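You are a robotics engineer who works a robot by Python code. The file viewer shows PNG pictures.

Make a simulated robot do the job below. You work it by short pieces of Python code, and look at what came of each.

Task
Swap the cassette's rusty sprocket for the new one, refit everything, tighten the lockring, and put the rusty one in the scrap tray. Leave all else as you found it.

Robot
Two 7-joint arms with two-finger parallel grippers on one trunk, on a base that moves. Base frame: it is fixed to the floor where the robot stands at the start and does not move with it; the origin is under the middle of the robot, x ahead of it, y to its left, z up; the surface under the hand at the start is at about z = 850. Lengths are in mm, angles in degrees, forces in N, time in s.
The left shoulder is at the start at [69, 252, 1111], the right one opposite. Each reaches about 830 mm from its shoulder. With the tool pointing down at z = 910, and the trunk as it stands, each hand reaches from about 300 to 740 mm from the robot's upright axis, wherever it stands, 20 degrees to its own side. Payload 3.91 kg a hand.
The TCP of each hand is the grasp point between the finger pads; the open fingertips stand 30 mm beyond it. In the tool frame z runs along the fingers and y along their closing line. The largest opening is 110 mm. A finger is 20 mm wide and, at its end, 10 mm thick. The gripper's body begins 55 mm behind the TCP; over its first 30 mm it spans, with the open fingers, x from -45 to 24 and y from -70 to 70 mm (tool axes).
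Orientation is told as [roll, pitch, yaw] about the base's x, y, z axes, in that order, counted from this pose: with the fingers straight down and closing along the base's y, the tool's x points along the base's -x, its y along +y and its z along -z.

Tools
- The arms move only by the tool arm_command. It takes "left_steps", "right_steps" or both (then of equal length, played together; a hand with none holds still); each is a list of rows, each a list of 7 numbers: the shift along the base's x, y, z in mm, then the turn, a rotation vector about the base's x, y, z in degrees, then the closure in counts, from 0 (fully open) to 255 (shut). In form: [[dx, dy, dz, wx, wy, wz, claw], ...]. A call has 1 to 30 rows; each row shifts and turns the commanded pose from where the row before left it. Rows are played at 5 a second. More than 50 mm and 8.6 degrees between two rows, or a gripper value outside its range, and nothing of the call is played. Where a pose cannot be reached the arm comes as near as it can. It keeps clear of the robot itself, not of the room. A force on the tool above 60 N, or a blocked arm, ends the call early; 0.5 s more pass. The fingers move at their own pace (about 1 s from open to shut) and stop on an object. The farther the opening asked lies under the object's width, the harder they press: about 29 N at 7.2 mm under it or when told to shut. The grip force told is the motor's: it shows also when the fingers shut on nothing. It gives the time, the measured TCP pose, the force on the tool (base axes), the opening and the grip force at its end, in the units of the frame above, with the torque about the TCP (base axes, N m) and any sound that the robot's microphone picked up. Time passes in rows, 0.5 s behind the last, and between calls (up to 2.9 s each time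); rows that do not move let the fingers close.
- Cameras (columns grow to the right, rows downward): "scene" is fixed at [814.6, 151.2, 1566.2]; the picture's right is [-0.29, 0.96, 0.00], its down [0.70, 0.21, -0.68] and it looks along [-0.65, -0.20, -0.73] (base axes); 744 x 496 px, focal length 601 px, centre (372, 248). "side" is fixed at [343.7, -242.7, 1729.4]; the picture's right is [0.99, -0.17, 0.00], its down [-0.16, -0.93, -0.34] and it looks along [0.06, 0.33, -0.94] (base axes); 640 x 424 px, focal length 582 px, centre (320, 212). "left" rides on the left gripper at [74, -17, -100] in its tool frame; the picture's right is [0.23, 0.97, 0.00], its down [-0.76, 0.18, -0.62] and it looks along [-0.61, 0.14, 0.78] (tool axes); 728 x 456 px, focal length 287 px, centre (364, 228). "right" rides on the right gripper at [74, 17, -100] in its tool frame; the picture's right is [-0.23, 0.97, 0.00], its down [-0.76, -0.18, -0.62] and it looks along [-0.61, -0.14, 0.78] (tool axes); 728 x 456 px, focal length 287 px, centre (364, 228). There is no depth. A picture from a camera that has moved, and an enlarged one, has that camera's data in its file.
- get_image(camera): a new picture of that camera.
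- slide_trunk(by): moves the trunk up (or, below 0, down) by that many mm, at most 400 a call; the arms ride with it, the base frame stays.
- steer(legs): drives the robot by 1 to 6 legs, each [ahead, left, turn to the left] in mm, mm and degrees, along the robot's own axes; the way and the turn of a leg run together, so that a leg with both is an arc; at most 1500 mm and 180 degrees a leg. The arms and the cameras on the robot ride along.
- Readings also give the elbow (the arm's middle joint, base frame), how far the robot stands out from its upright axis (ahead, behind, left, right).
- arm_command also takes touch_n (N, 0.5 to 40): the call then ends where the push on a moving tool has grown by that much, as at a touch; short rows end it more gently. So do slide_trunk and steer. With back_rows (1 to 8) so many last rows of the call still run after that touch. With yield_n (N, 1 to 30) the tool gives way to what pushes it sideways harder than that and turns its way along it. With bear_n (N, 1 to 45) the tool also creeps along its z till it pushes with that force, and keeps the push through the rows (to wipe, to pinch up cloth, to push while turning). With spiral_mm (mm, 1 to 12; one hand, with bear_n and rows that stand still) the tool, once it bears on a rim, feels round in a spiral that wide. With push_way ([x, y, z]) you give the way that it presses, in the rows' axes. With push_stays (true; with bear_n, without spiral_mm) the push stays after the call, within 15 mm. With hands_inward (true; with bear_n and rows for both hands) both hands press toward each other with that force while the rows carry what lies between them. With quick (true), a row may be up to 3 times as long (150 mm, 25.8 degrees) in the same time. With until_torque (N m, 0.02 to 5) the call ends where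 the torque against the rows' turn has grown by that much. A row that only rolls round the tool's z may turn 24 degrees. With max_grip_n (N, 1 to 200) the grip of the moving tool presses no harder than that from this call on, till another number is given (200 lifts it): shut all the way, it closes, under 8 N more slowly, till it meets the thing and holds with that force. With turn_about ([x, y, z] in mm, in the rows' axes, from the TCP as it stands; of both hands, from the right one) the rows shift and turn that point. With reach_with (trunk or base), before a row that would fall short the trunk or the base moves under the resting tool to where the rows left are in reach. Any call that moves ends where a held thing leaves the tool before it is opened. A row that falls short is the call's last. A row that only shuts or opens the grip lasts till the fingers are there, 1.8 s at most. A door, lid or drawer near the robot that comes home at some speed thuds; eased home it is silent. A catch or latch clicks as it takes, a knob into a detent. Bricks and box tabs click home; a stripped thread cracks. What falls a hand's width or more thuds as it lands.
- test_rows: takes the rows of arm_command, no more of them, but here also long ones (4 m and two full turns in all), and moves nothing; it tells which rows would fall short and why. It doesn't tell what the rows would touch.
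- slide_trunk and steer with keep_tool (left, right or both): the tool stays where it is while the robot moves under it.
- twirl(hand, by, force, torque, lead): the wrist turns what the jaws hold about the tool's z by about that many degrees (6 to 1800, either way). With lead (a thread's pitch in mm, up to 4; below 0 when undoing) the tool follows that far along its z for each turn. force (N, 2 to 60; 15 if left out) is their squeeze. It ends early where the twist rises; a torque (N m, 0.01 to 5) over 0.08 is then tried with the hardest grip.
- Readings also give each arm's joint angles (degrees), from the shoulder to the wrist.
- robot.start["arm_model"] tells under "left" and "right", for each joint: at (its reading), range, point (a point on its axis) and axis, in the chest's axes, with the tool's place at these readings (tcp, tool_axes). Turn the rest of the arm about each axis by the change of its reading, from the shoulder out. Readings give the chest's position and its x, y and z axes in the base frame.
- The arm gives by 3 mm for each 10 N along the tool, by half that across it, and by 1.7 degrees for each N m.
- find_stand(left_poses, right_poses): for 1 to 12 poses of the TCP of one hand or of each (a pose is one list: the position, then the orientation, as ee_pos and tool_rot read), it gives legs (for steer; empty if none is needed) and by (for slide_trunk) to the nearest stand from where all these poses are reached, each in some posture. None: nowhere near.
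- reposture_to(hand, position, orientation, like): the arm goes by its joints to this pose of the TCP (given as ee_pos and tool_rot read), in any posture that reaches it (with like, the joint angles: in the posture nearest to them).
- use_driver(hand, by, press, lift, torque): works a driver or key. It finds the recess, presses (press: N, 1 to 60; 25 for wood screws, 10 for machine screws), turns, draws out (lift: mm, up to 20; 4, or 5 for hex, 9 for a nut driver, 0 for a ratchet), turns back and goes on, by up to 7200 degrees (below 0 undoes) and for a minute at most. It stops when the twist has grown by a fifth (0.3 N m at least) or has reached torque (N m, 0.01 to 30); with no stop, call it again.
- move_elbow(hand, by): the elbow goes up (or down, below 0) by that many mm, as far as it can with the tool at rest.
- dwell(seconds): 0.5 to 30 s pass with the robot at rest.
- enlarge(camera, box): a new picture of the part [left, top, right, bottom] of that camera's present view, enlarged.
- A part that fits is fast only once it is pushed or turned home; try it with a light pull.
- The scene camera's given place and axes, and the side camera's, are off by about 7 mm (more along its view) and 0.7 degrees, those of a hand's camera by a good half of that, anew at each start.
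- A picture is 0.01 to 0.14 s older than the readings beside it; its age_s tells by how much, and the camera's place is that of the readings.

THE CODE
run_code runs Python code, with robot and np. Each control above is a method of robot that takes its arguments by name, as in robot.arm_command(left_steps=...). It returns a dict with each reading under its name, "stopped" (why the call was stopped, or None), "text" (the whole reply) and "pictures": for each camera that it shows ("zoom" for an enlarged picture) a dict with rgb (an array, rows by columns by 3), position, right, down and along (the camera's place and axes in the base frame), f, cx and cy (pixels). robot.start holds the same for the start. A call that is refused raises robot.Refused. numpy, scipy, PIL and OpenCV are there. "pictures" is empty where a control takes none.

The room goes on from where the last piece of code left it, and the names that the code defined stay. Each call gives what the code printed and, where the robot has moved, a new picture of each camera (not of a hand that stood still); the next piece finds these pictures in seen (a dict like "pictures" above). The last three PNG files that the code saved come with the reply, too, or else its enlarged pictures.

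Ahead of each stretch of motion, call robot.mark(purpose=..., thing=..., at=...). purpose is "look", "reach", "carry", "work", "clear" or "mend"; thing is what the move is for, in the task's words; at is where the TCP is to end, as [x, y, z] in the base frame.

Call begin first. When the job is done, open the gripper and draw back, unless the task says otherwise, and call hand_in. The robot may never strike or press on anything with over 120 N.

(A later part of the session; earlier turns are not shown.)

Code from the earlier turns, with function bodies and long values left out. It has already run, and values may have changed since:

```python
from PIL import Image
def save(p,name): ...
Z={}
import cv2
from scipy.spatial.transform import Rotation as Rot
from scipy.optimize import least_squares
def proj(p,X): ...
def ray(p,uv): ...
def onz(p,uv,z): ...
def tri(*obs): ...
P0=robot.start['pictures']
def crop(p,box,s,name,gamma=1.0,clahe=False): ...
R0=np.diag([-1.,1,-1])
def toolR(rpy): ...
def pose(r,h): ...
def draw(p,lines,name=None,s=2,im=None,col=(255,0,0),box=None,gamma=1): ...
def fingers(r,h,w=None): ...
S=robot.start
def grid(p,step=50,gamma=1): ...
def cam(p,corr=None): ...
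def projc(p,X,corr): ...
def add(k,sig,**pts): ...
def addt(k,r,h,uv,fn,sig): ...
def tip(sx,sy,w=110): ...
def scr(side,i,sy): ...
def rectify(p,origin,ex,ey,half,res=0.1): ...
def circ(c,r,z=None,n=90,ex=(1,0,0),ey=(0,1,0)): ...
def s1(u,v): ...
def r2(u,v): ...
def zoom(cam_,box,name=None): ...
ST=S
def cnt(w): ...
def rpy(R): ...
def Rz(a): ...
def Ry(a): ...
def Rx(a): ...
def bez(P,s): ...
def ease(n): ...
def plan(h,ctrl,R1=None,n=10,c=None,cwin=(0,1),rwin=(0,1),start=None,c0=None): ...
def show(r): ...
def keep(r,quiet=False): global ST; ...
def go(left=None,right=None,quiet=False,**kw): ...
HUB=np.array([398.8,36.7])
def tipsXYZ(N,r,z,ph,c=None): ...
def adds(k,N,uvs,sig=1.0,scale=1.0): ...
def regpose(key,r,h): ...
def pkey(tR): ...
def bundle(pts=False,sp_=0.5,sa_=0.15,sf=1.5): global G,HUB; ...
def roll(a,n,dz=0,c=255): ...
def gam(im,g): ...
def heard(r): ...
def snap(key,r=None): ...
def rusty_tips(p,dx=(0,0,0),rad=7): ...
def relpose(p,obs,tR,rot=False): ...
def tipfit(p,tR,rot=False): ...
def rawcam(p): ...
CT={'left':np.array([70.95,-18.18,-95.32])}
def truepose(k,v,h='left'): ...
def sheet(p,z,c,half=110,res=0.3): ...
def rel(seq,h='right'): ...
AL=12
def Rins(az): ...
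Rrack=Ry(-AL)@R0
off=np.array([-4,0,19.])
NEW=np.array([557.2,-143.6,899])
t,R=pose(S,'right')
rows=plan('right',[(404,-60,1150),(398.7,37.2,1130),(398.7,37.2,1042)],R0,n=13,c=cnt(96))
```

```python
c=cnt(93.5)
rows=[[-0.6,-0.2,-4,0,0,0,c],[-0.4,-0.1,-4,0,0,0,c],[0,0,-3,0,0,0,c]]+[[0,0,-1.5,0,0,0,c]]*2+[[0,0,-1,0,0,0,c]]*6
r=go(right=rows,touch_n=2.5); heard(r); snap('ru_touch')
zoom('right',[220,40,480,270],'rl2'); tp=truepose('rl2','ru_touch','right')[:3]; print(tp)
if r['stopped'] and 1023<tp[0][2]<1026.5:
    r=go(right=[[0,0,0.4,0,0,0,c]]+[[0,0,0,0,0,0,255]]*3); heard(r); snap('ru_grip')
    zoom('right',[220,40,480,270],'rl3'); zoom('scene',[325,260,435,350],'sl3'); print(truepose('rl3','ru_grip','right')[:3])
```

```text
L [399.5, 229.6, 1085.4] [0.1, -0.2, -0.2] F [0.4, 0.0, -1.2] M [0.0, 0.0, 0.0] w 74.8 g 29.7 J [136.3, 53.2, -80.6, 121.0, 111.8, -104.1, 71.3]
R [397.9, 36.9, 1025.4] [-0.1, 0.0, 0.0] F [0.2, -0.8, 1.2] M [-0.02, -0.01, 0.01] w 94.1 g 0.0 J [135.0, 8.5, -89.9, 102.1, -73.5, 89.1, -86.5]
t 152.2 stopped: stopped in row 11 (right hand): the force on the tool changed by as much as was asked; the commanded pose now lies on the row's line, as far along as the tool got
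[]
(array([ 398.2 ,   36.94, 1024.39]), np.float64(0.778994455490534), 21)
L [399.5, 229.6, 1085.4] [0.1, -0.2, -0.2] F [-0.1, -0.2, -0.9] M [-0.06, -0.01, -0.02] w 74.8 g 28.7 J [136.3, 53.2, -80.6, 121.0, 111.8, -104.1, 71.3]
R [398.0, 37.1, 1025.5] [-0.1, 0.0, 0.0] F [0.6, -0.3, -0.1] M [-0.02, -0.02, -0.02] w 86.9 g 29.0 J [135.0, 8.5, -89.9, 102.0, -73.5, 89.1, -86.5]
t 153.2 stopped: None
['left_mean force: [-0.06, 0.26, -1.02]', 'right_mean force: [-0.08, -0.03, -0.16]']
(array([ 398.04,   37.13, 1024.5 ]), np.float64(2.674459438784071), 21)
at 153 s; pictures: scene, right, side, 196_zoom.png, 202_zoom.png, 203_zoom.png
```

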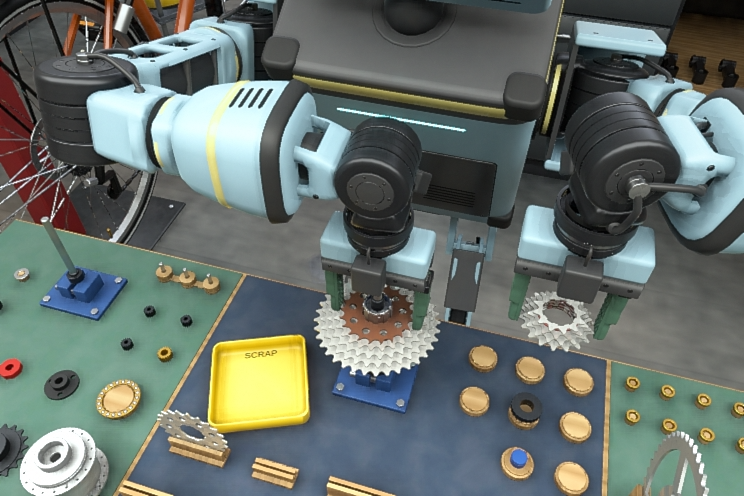

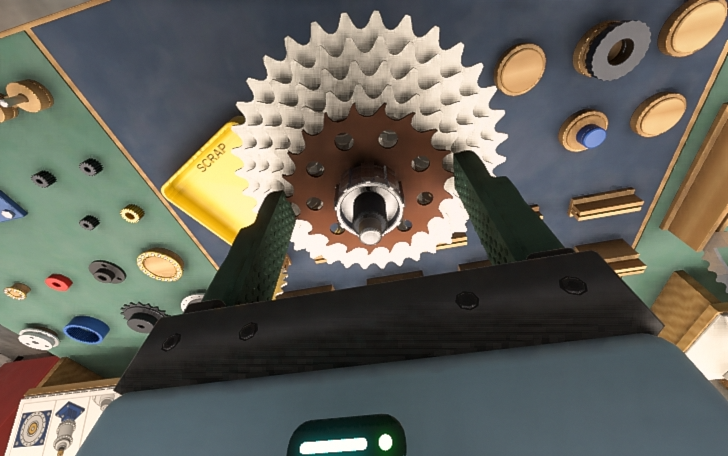

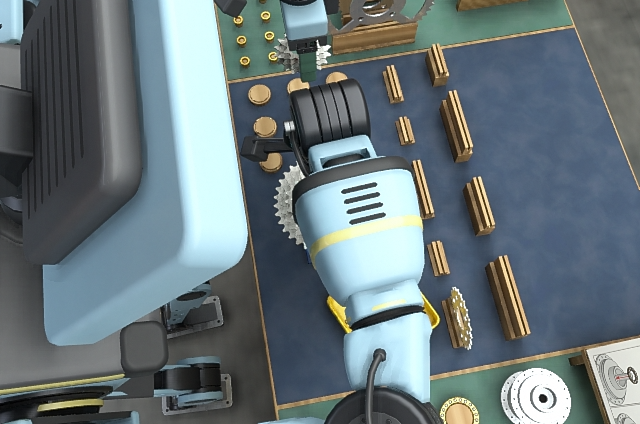

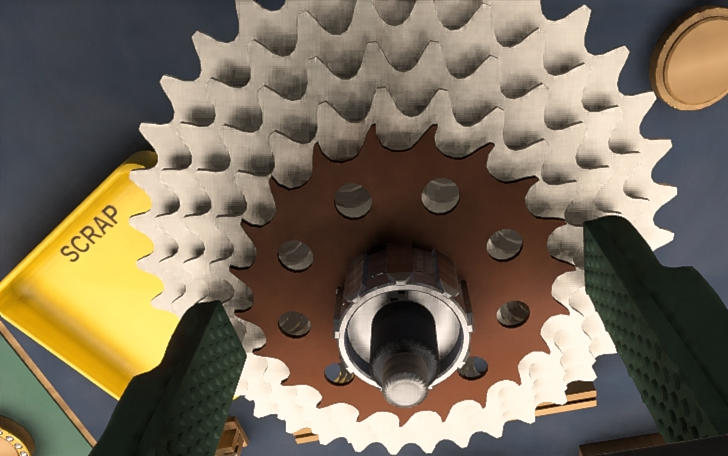

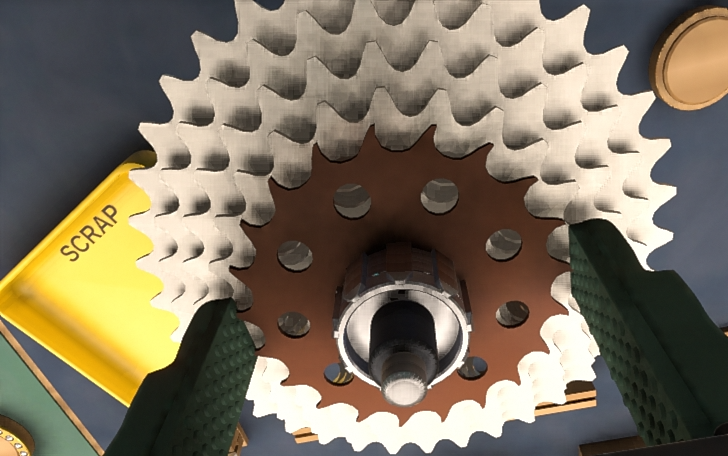

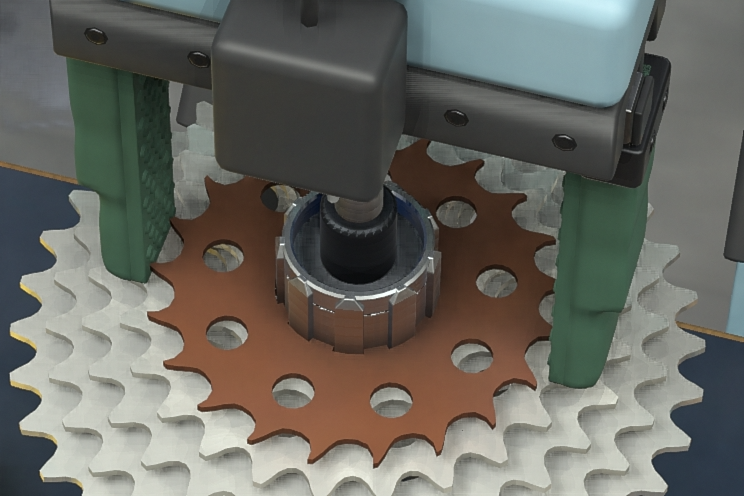

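```python
robot.mark(purpose='carry',thing='rusty sprocket',at=[454,-107,885])
r=go(right=[[0,0,d,0,0,0,255] for d in(1,2,3,3,3,3,3,4,5,5,5,5,5,3)],touch_n=12); heard(r); snap('ru_up')
zoom('right',[220,40,480,270],'rl4'); zoom('scene',[325,240,435,345],'sl4'); zoom('left',[0,0,200,160],'ll4')
```

```text
L [399.6, 229.7, 1085.4] [0.1, -0.2, -0.2] F [-0.6, -0.9, -1.8] M [0.0, 0.01, -0.01] w 74.8 g 29.3 J [136.3, 53.2, -80.6, 121.0, 111.8, -104.1, 71.3]
R [398.0, 37.8, 1074.5] [-0.1, 0.0, 0.0] F [0.6, -0.3, -1.1] M [-0.02, 0.02, 0.01] w 86.9 g 29.1 J [138.6, 8.1, -85.7, 98.6, -69.2, 93.9, -88.1]
t 156.4 stopped: None
[]
at 156 s; pictures: scene, right, side, 210_zoom.png, 211_zoom.png, 212_zoom.png
```

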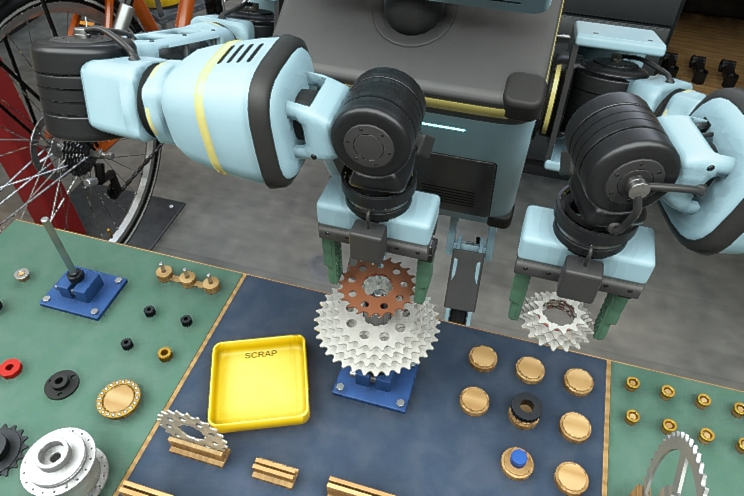

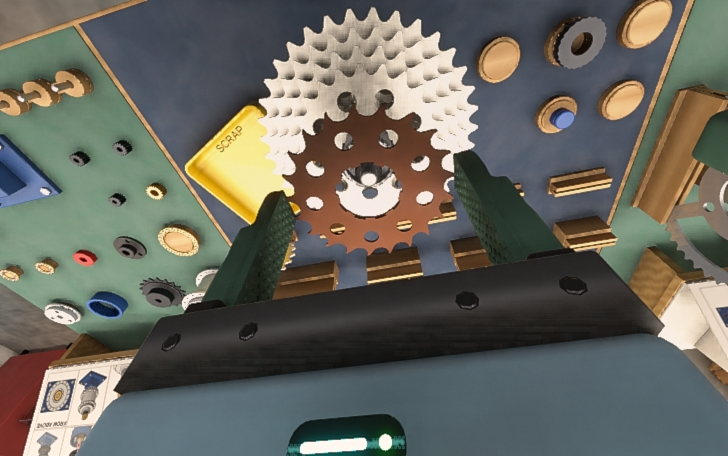

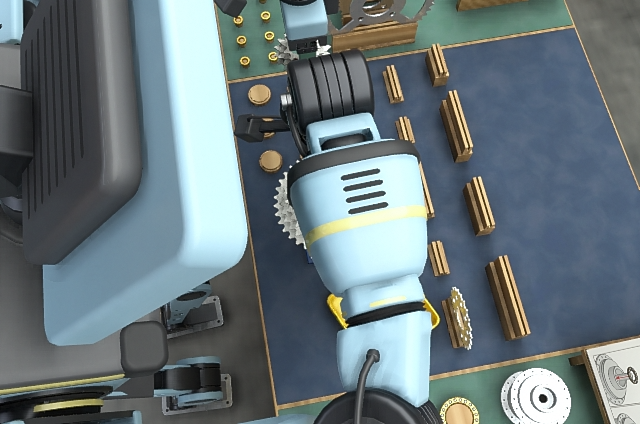

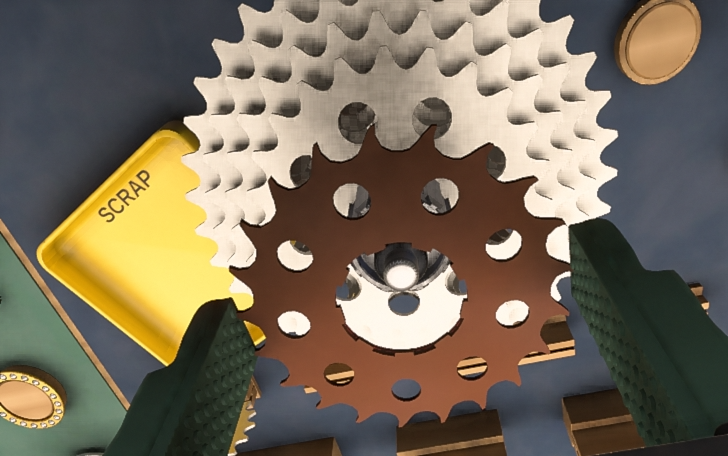

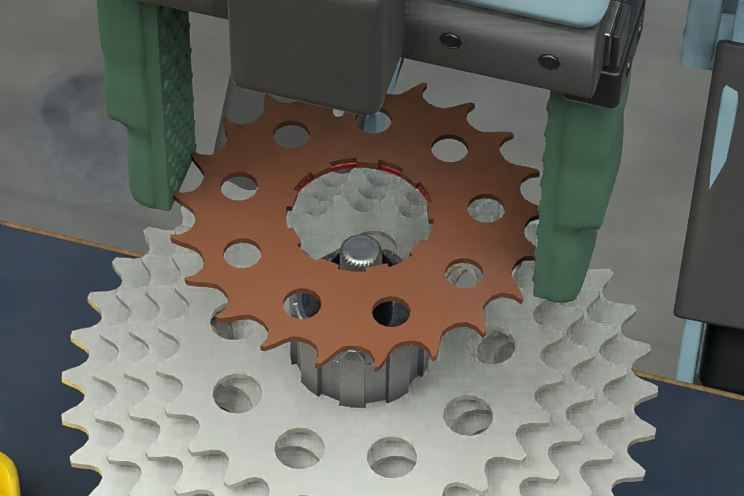

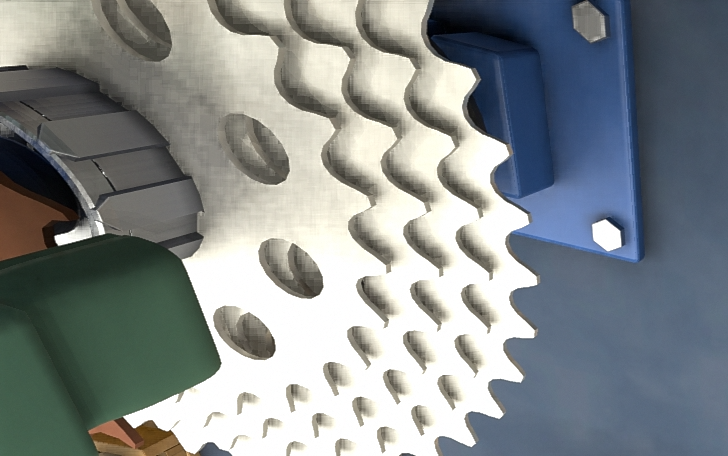

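```python
zoom('scene',[345,262,410,312],'sl5'); zoom('right',[320,150,420,230],'rl5'); zoom('side',[420,275,500,355],'dnew2')
crop(Z['sl5'],[150,60,600,400],2.4,'a.png',gamma=0.7); crop(Z['rl5'],[130,20,600,440],2.2,'b.png',gamma=0.6); crop(Z['dnew2'],[200,20,460,424],2.2,'c.png')
```

```text
at 156 s; pictures: a.png, b.png, c.png
```

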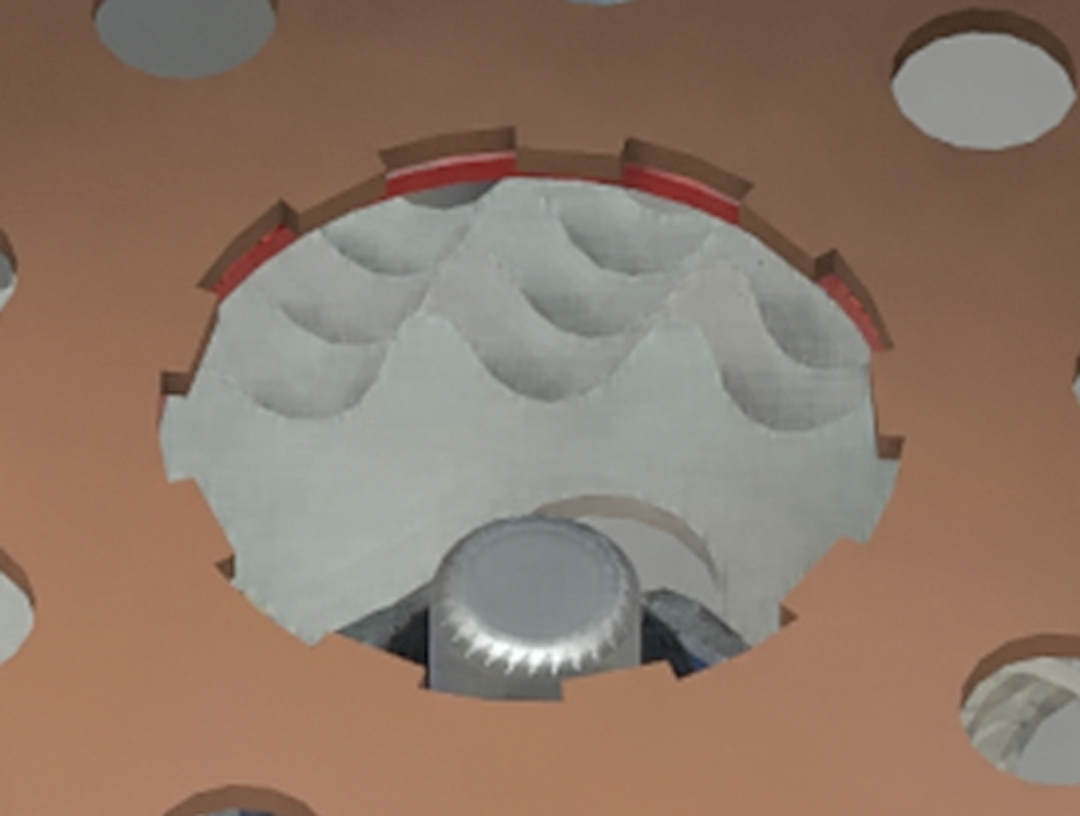

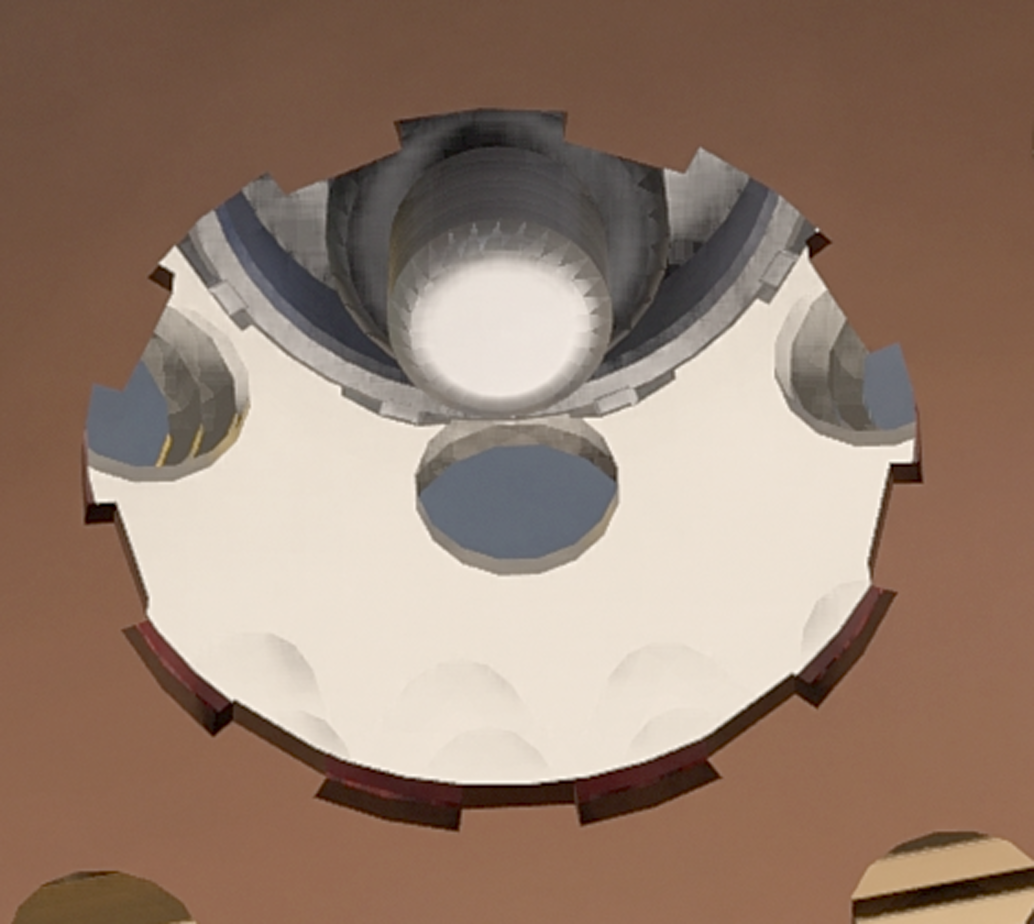

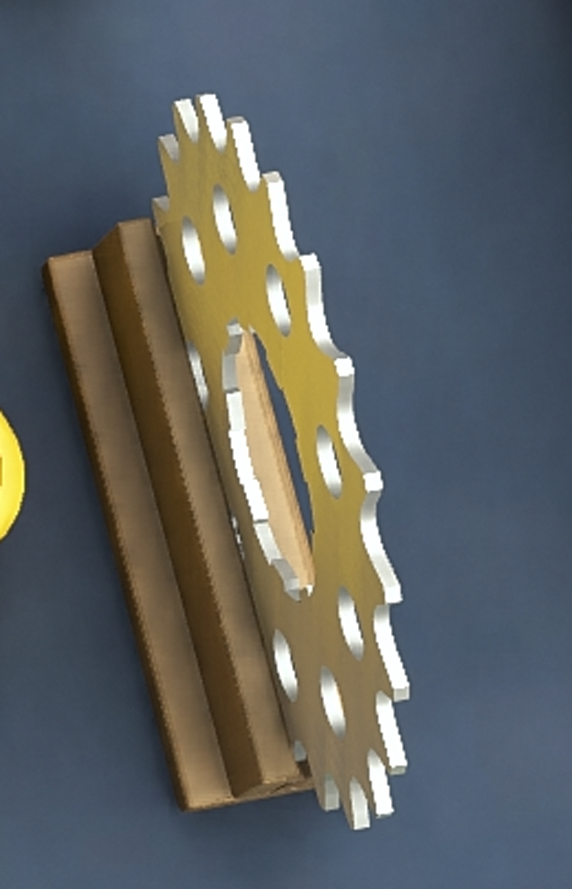

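```python
robot.mark(purpose='work',thing='spacer clinging under the rusty sprocket',at=[398.1,31,1043])
r=go(right=[[0,0,-d,0,0,0,255] for d in(3,5,5,5,5,3.5,2,1.5,1,0.5)],touch_n=4); heard(r); snap('sp1')
zoom('right',[320,150,420,250],'rm1'); zoom('scene',[345,272,410,325],'sm1')
```

```text
L [399.6, 229.7, 1085.4] [0.1, -0.2, -0.2] F [-0.4, -0.7, -1.2] M [0.01, 0.03, 0.01] w 74.8 g 29.0 J [136.3, 53.2, -80.6, 121.0, 111.8, -104.1, 71.3]
R [397.0, 36.6, 1043.5] [-0.1, 0.0, 0.0] F [-0.1, 0.3, -0.4] M [-0.02, 0.02, 0.0] w 86.9 g 28.7 J [135.9, 8.5, -87.8, 101.0, -72.3, 91.3, -86.8]
t 158.6 stopped: None
[]
at 159 s; pictures: scene, right, side, 222_zoom.png, 223_zoom.png
```

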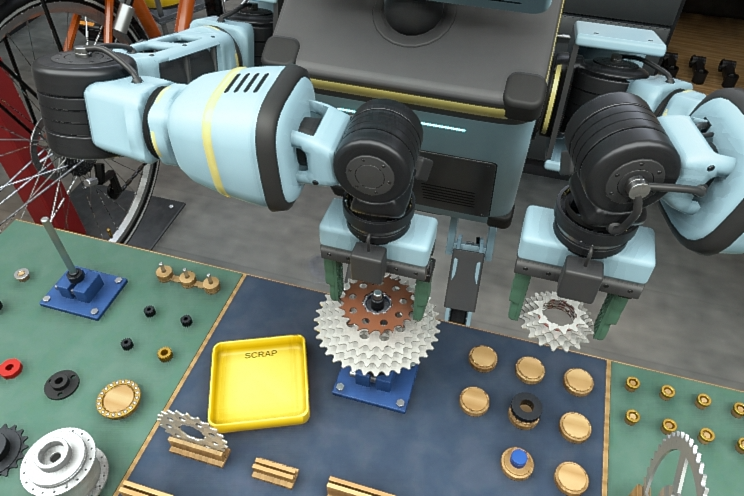

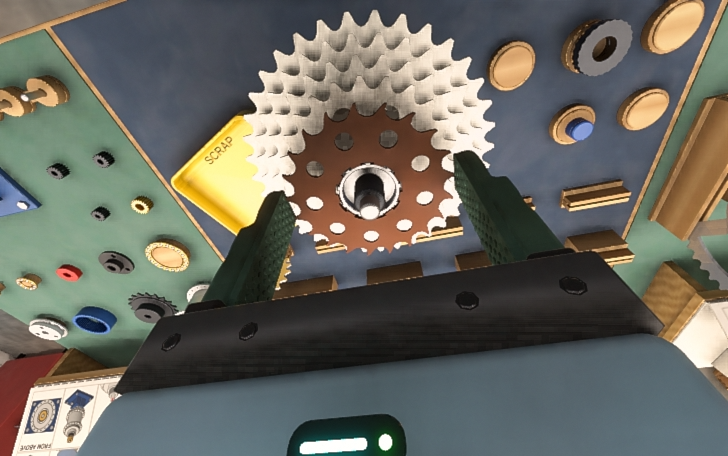

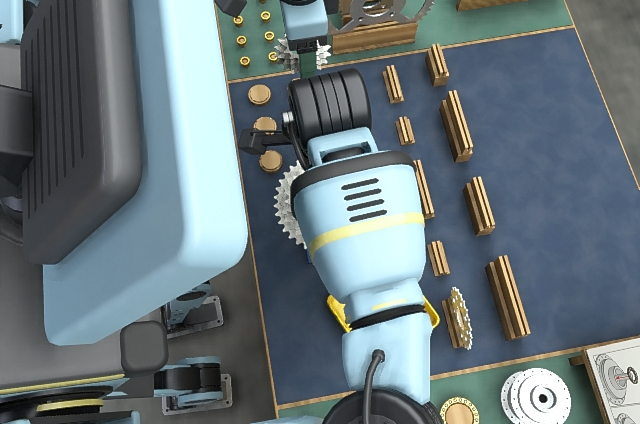

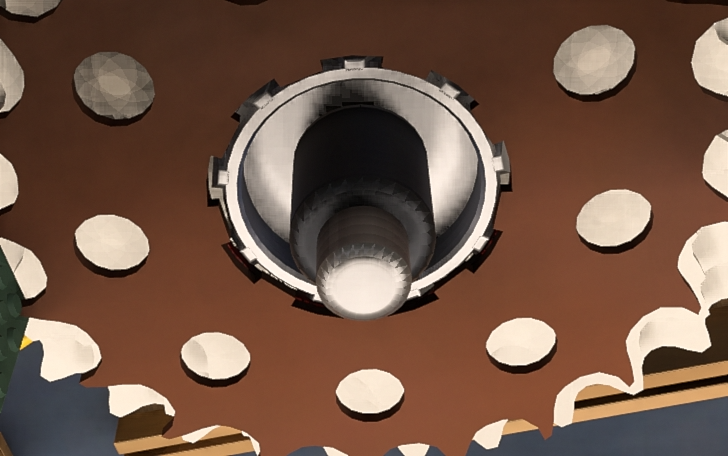

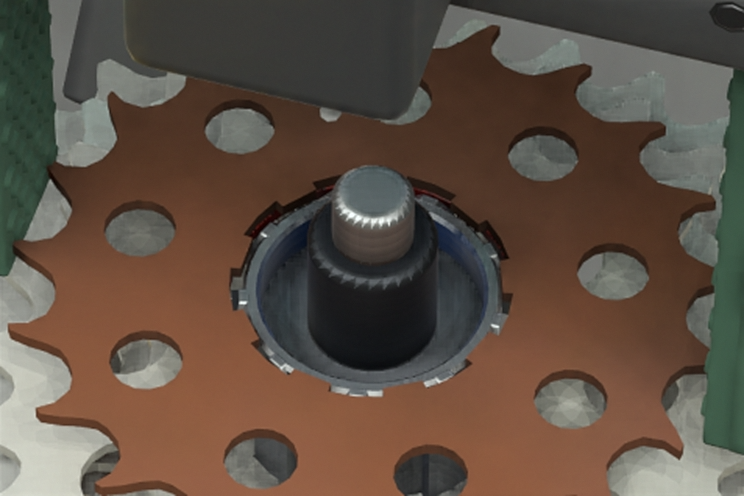

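```python
def rect2(p,z,half=22,res=0.06,g=0.7,c=None):
    c=HUB if c is None else c
    return gam(rectify(p,[c[0],c[1],z],(0,1,0),(-1,0,0),half,res),g)
def fitcirc(p,uvs,z):
    Q=np.array([onz(p,uv,z)[:2] for uv in uvs]); s=least_squares(lambda x:np.hypot(*(Q-x[:2]).T)-x[2],[*Q.mean(0),20]); return s.x,np.abs(s.fun).max()
def edgefit(p,c,r,z,sign,angs,rng=0.7):
    """fit a circle to radial brightness edges near radius r; sign +1: brighter outside"""
    g=cv2.GaussianBlur(cv2.cvtColor(p['rgb'],cv2.COLOR_RGB2GRAY).astype(np.float32),(0,0),0.8); c=np.array(c,float)
    for it in range(3):
        pts=[]
        for a in np.radians(angs):
            rr=r+np.linspace(-rng,rng,41); X=np.c_[c[0]+rr*np.cos(a),c[1]+rr*np.sin(a),np.full(41,z)]
            uv=(proj(p,X)-0.5).astype(np.float32); v=cv2.remap(g,uv[None,:,0],uv[None,:,1],cv2.INTER_LINEAR)[0]
            d=np.gradient(v); d=np.abs(d) if sign==0 else d*sign; i=np.argmax(d)
            if 1<i<39: pts.append(X[i,:2])
        Q=np.array(pts); s=least_squares(lambda x:np.hypot(*(Q-x[:2]).T)-x[2],[*c,r],loss='cauchy',f_scale=0.05); c=s.x[:2]; r=s.x[2]
    return c,r,np.median(np.abs(s.fun)),len(Q)
Image.fromarray(np.hstack([rect2(Z['sm1'],1014.0),rect2(Z['rm1'],1014.0)])).save('a.png')
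print(fitcirc(Z['sm1'],[(140,228),(145,360),(261,458),(430,472),(570,402),(613,274),(543,155),(240,127)],1014))
print(fitcirc(Z['rm1'],[(114,88),(111,245),(215,359),(370,395),(521,345),(614,221),(595,63)],1014))
```

```text
(array([396.94,  37.09,  29.91]), np.float64(0.3262511594189519))
(array([398.4 ,  36.64,  30.41]), np.float64(0.05091462937494384))
at 159 s; pictures: a.png
```

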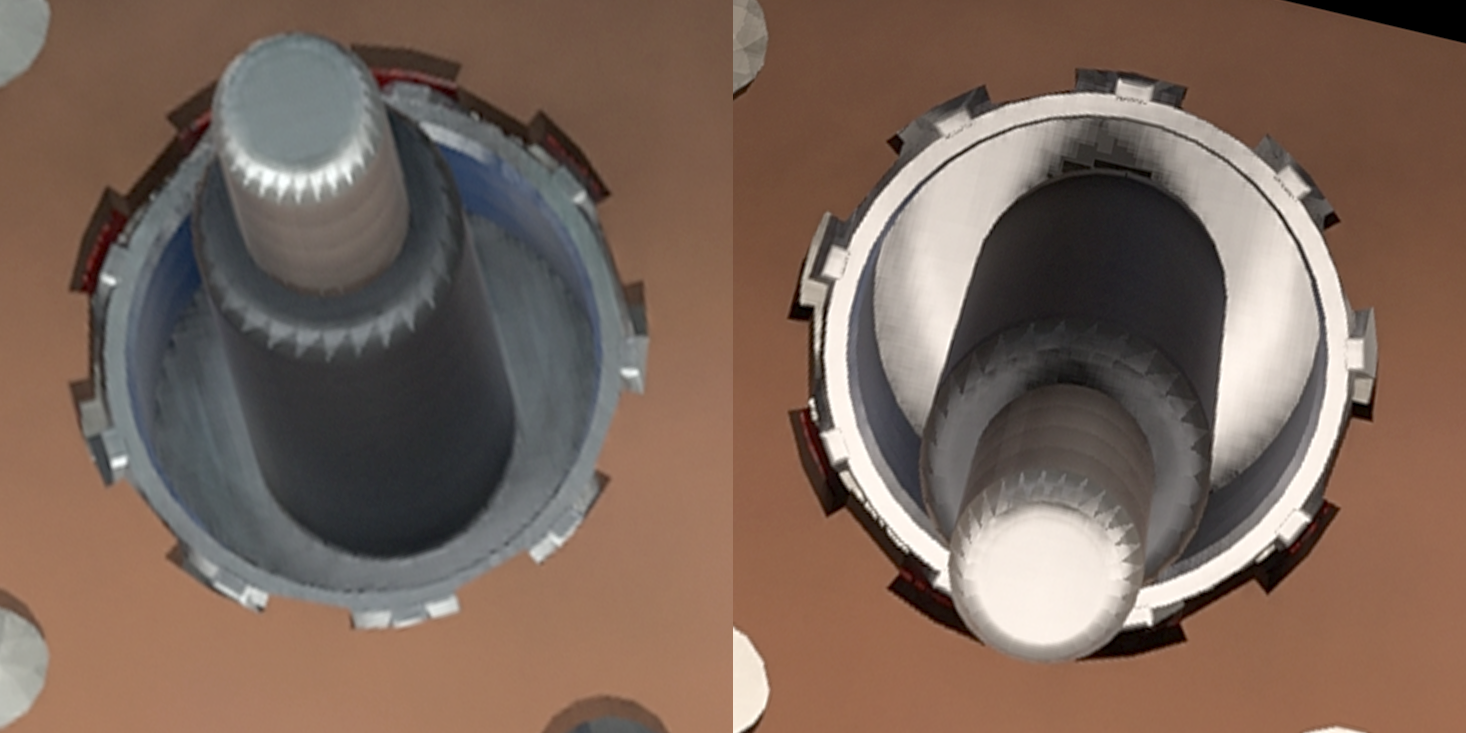

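```python
r=go(right=[[0.3,0,0.8,0,0,0,255]]+[[0,-1,0,0,0,0,255]]*6,touch_n=12); heard(r); snap('sp2')
zoom('right',[320,150,420,250],'rm2'); zoom('scene',[340,272,415,340],'sm2')
```

```text
L [399.9, 230.4, 1084.8] [0.0, -0.2, -0.2] F [-0.2, -0.2, -2.2] M [0.01, 0.01, -0.01] w 74.8 g 28.9 J [136.3, 53.2, -80.6, 121.0, 111.8, -104.1, 71.3]
R [397.7, 33.0, 1044.3] [0.6, 0.0, 0.2] F [0.8, 8.7, 0.8] M [0.32, 0.0, -0.01] w 86.9 g 29.0 J [135.8, 9.4, -87.4, 101.8, -72.3, 91.0, -87.0]
t 160.2 stopped: None
[]
at 160 s; pictures: scene, side, 230_zoom.png, 231_zoom.png
```

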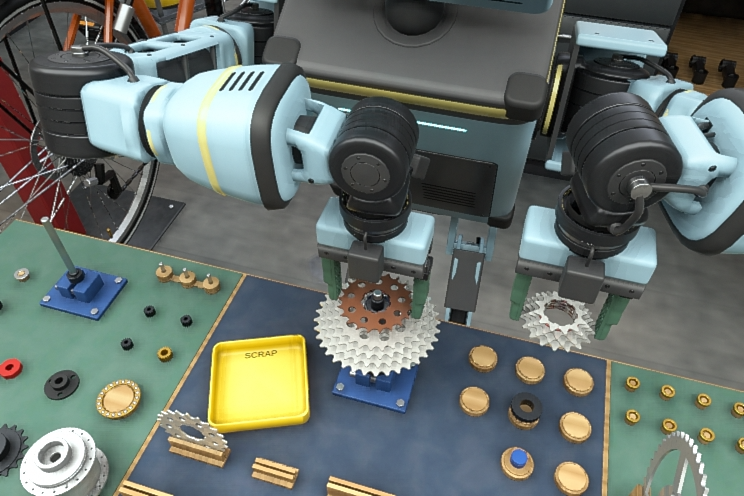

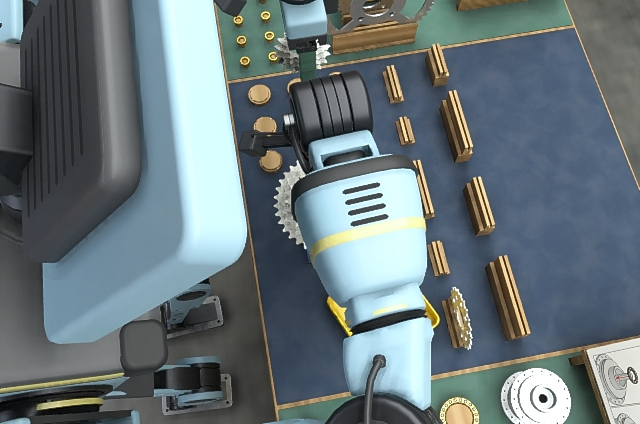

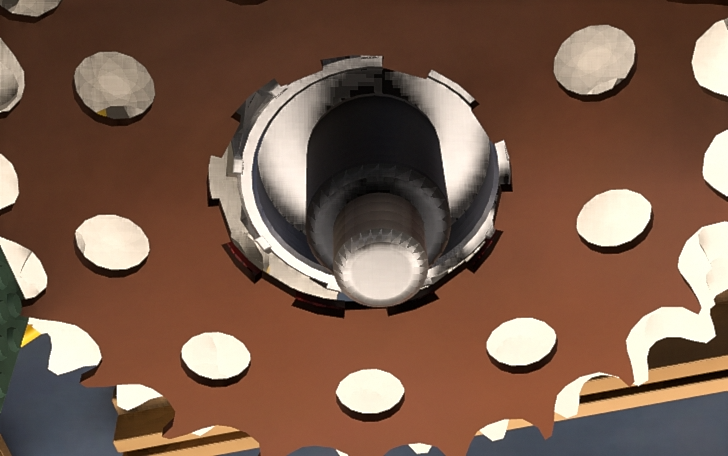

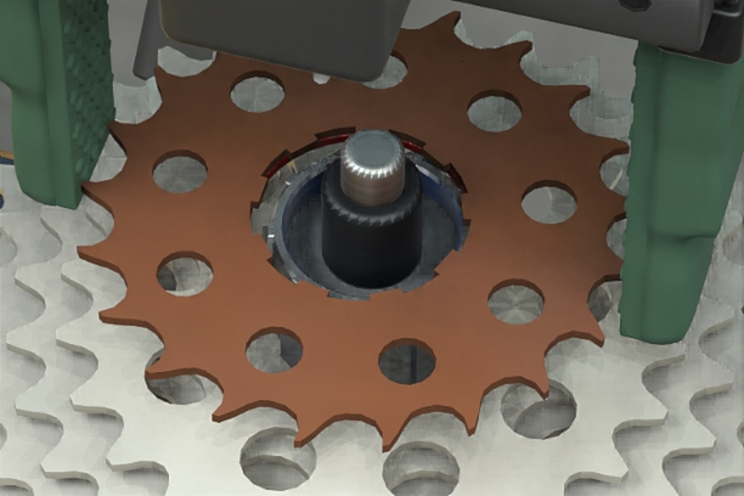

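```python
r=go(right=[[0,-1,0,0,0,0,255]]*5,touch_n=11); heard(r); snap('sp3')
zoom('right',[320,150,420,250],'rm3'); zoom('scene',[340,272,415,340],'sm3')
```

```text
L [399.3, 231.4, 1085.0] [0.0, -0.2, -0.2] F [1.1, -0.8, -0.6] M [-0.03, 0.02, -0.02] w 74.8 g 28.8 J [136.3, 53.2, -80.6, 121.0, 111.8, -104.1, 71.3]
R [396.8, 29.2, 1043.6] [0.2, 0.0, 0.0] F [-1.1, 6.0, -0.4] M [0.09, 0.04, 0.03] w 86.9 g 28.9 J [135.7, 10.2, -87.5, 102.5, -72.3, 91.3, -87.1]
t 161.6 stopped: None
[]
at 162 s; pictures: scene, right, side, 238_zoom.png, 239_zoom.png
```

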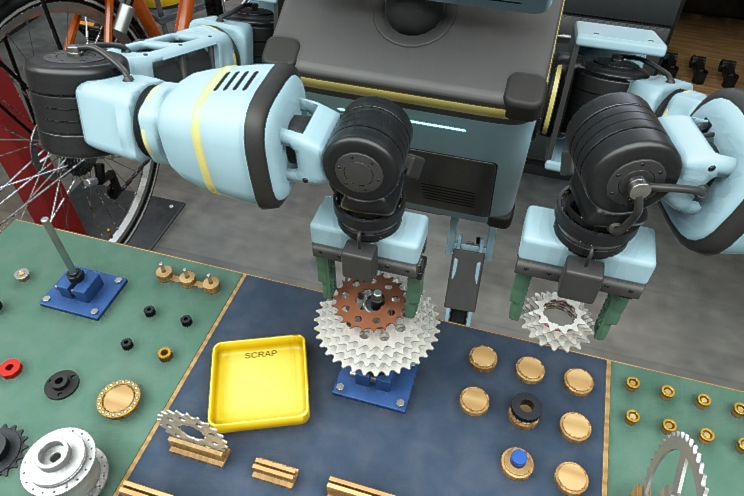

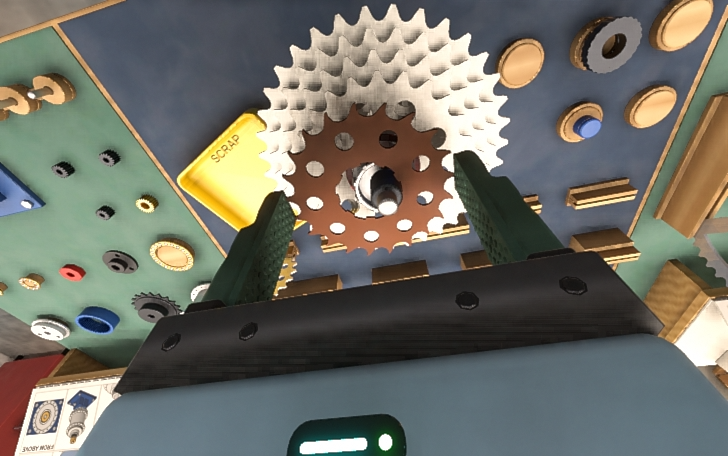

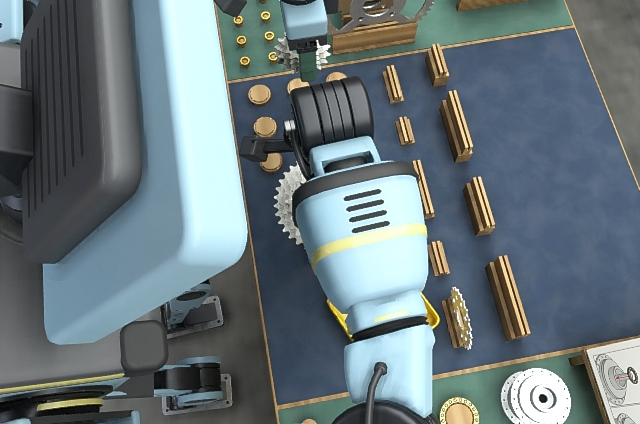

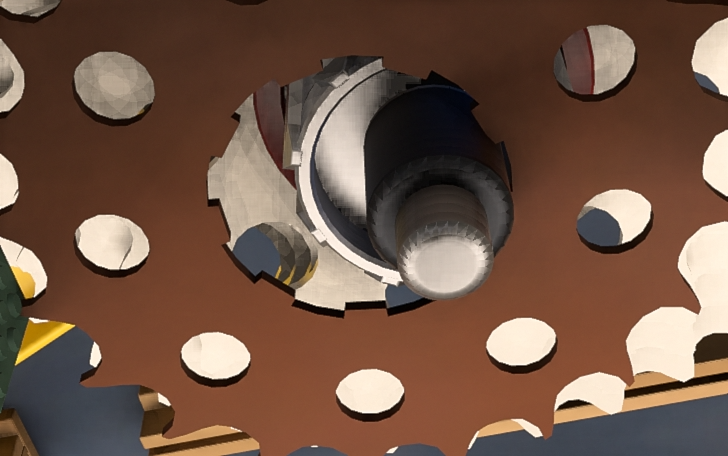

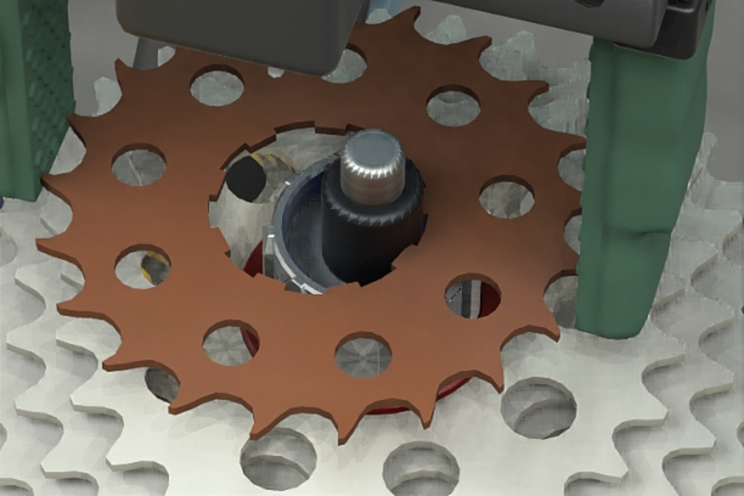

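```python
robot.mark(purpose='carry',thing='rusty sprocket',at=[454,-107,885])
t,R=pose(ST,'right')
first=[[0.3,3,1.5,0,0,0,255],[0.2,2,5,0,0,0,255],[0,0,9,0,0,0,255],[0,0,12,0,0,0,255]]
t1=t+np.array(first)[:,:3].sum(0)+[0,-1,0]
dense=plan('right',[t1+[0,0,25],(440,-80,1110),(456,-110,1060),(454,-107,980),(454,-107,897)],Rz(-9)@R0,n=20,c=255,start=(t1,R0),rwin=(0,0.6))
# drop the slow start so that the lift flows into the arc
d=np.array(dense); head=d[:3,:6].sum(0); rows=first+[list(head)+[255]]+dense[3:]
P=np.cumsum(np.array(rows)[:,:3],0)+t; print(P)
```

```text
[[ 397.1    32.2  1045.1 ]
 [ 397.3    34.2  1050.1 ]
 [ 397.3    34.2  1059.1 ]
 [ 397.3    34.2  1071.1 ]
 [ 401.2    23.99 1082.37]
 [ 405.44   13.   1086.24]
 [ 410.98   -1.22 1088.49]
 [ 417.61  -18.01 1088.36]
 [ 425.01  -36.52 1084.88]
 [ 432.69  -55.43 1076.88]
 [ 439.84  -72.75 1063.47]
 [ 445.6   -86.42 1045.09]
 [ 449.55  -95.65 1023.67]
 [ 451.93 -101.12 1001.36]
 [ 453.19 -104.02  979.64]
 [ 453.77 -105.37  959.43]
 [ 453.99 -105.89  941.36]
 [ 454.03 -106.02  925.93]
 [ 454.02 -106.02  913.51]
 [ 454.   -106.01  904.41]
 [ 454.   -106.    898.86]
 [ 454.   -106.    897.  ]]
at 162 s; pictures: none, as the robot has not moved
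```

```python
t=np.array([398.3,26.3,1043.8])
first=[[0,4,1.5,0,0,0,255],[0,2,5,0,0,0,255],[0,0,9,0,0,0,255],[0,0,12,0,0,0,255]]
t1=t+np.array(first)[:,:3].sum(0)
dense=plan('right',[t1+[0,0,25],(440,-80,1110),(456,-110,1060),(454,-107,980),(454,-107,897)],Rz(-9)@R0,n=18,c=255,start=(t1,R0),rwin=(0,0.6))
d=np.array(dense); head=d[:3,:6].sum(0); rows=first+[list(head)+[255]]+dense[3:]
r=go(right=rows); heard(r); snap('ru_tray')
zoom('scene',[335,260,425,345],'sn1'); zoom('left',[0,0,200,160],'ln1'); zoom('right',[200,40,540,300],'rn1')
```

```text
L [399.5, 229.7, 1085.7] [0.1, -0.2, -0.2] F [-0.4, -0.6, -2.1] M [0.01, -0.01, 0.04] w 74.8 g 28.9 J [136.0, 53.2, -80.8, 121.1, 111.5, -103.9, 71.3]
R [455.2, -107.1, 897.2] [0.0, -0.1, -8.8] F [-0.1, 0.3, -0.4] M [0.02, 0.01, -0.01] w 86.9 g 28.9 J [121.3, 31.5, -98.9, 110.7, -90.3, 82.2, -92.2]
t 166.1 stopped: None
[]
at 166 s; pictures: scene, right, side, 246_zoom.png, 247_zoom.png, 248_zoom.png
```

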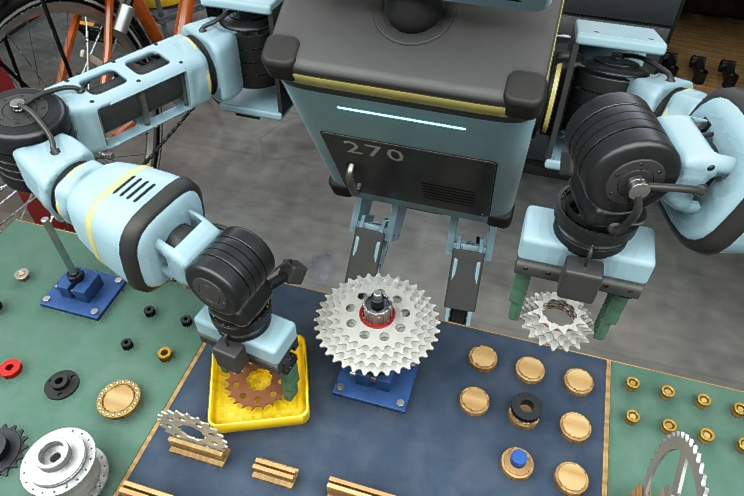

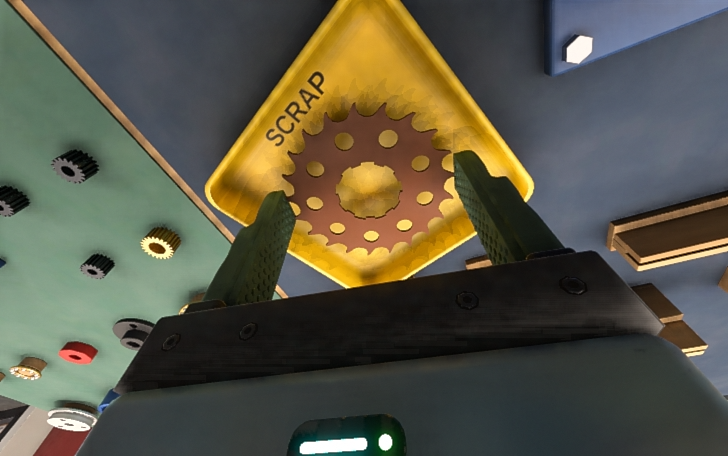

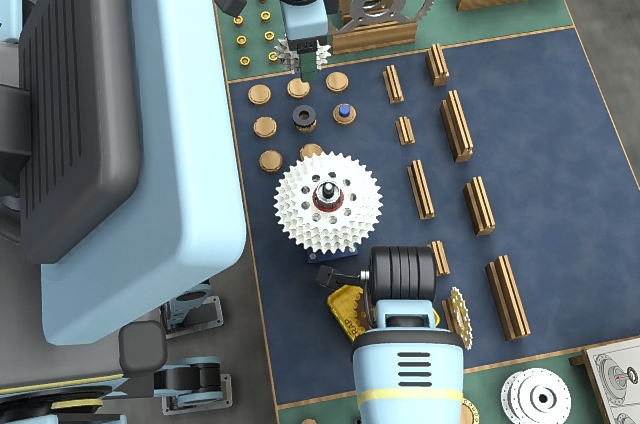

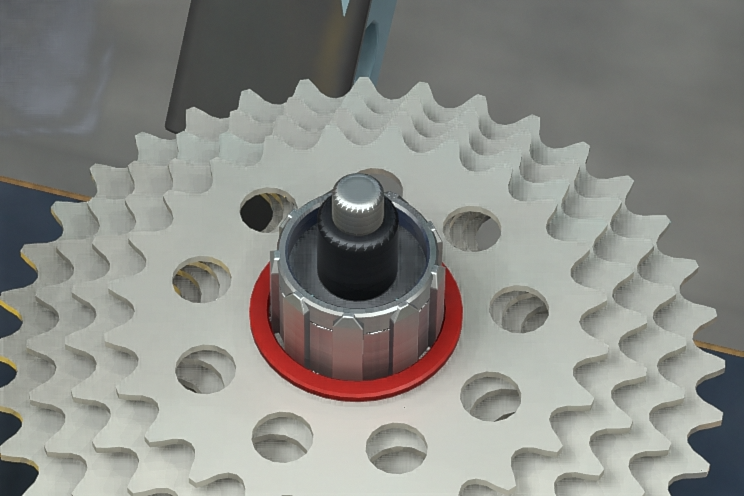

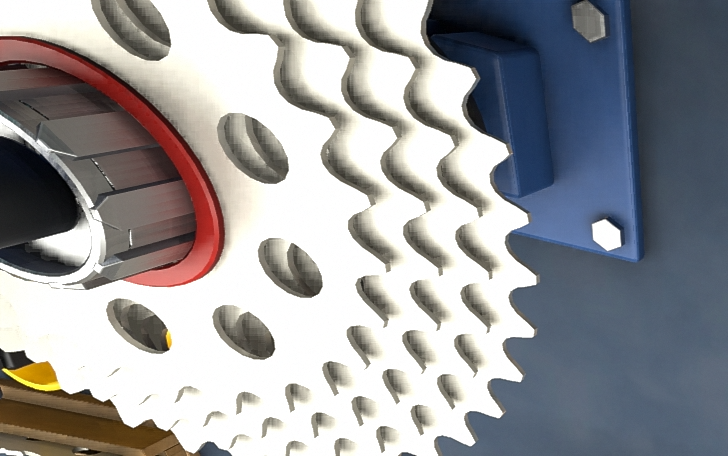

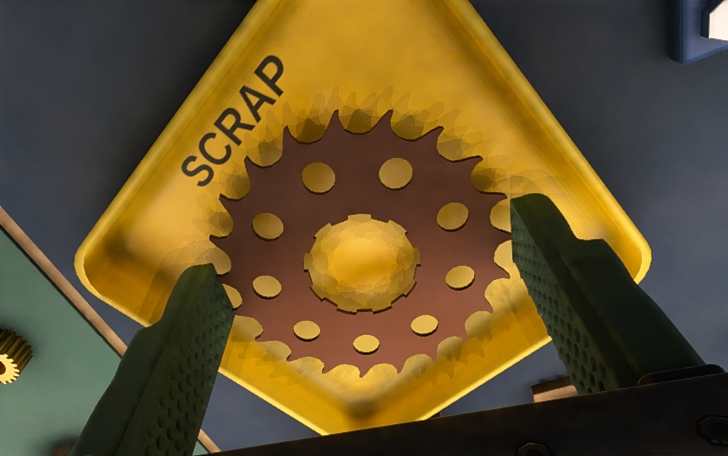

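```python
print('other axle top',tri((P0['scene'],(45.5,219.5)),(P0['right'],(75.5,156.5))),'elbow',ST['right_elbow'])
r=go(right=[[0,0,-2.5,0,0,0,255]]*7,touch_n=2.5); heard(r)
robot.mark(purpose='clear',thing='rusty sprocket',at=[455,-107,940])
r=go(right=[[0,0,0.5,0,0,0,255],[0,0,0,0,0,0,cnt(95)]]); heard(r)
zoom('right',[200,40,540,300],'rn2')
```

```text
other axle top (array([ 382.51, -426.9 , 1006.25]), array([1.16, 1.16])) elbow [366.4, -398.8, 1129.9]
L [399.4, 229.7, 1085.7] [0.1, -0.2, -0.2] F [0.5, 0.0, -1.1] M [0.0, 0.01, 0.0] w 74.8 g 29.6 J [136.0, 53.2, -80.8, 121.1, 111.5, -103.9, 71.3]
R [454.9, -107.9, 884.2] [0.0, -0.1, -8.8] F [0.7, 0.5, 0.2] M [-0.05, 0.0, -0.04] w 86.9 g 28.4 J [120.0, 31.3, -99.6, 110.3, -91.9, 81.3, -92.2]
t 168.0 stopped: stopped in row 7 (right hand): the force on the tool changed by as much as was asked; the commanded pose now lies on the row's line, as far along as the tool got
[]
L [399.5, 229.6, 1085.7] [0.1, -0.2, -0.2] F [0.4, -0.3, -1.4] M [-0.02, -0.02, 0.01] w 74.8 g 29.2 J [136.0, 53.2, -80.8, 121.1, 111.5, -103.9, 71.3]
R [455.0, -107.8, 884.2] [0.0, -0.1, -8.8] F [0.2, 0.4, 0.0] M [0.0, -0.05, -0.03] w 94.7 g 0.2 J [120.0, 31.3, -99.6, 110.3, -91.8, 81.3, -92.2]
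t 168.6 stopped: None
[]
at 169 s; pictures: scene, right, side, 252_zoom.png
```

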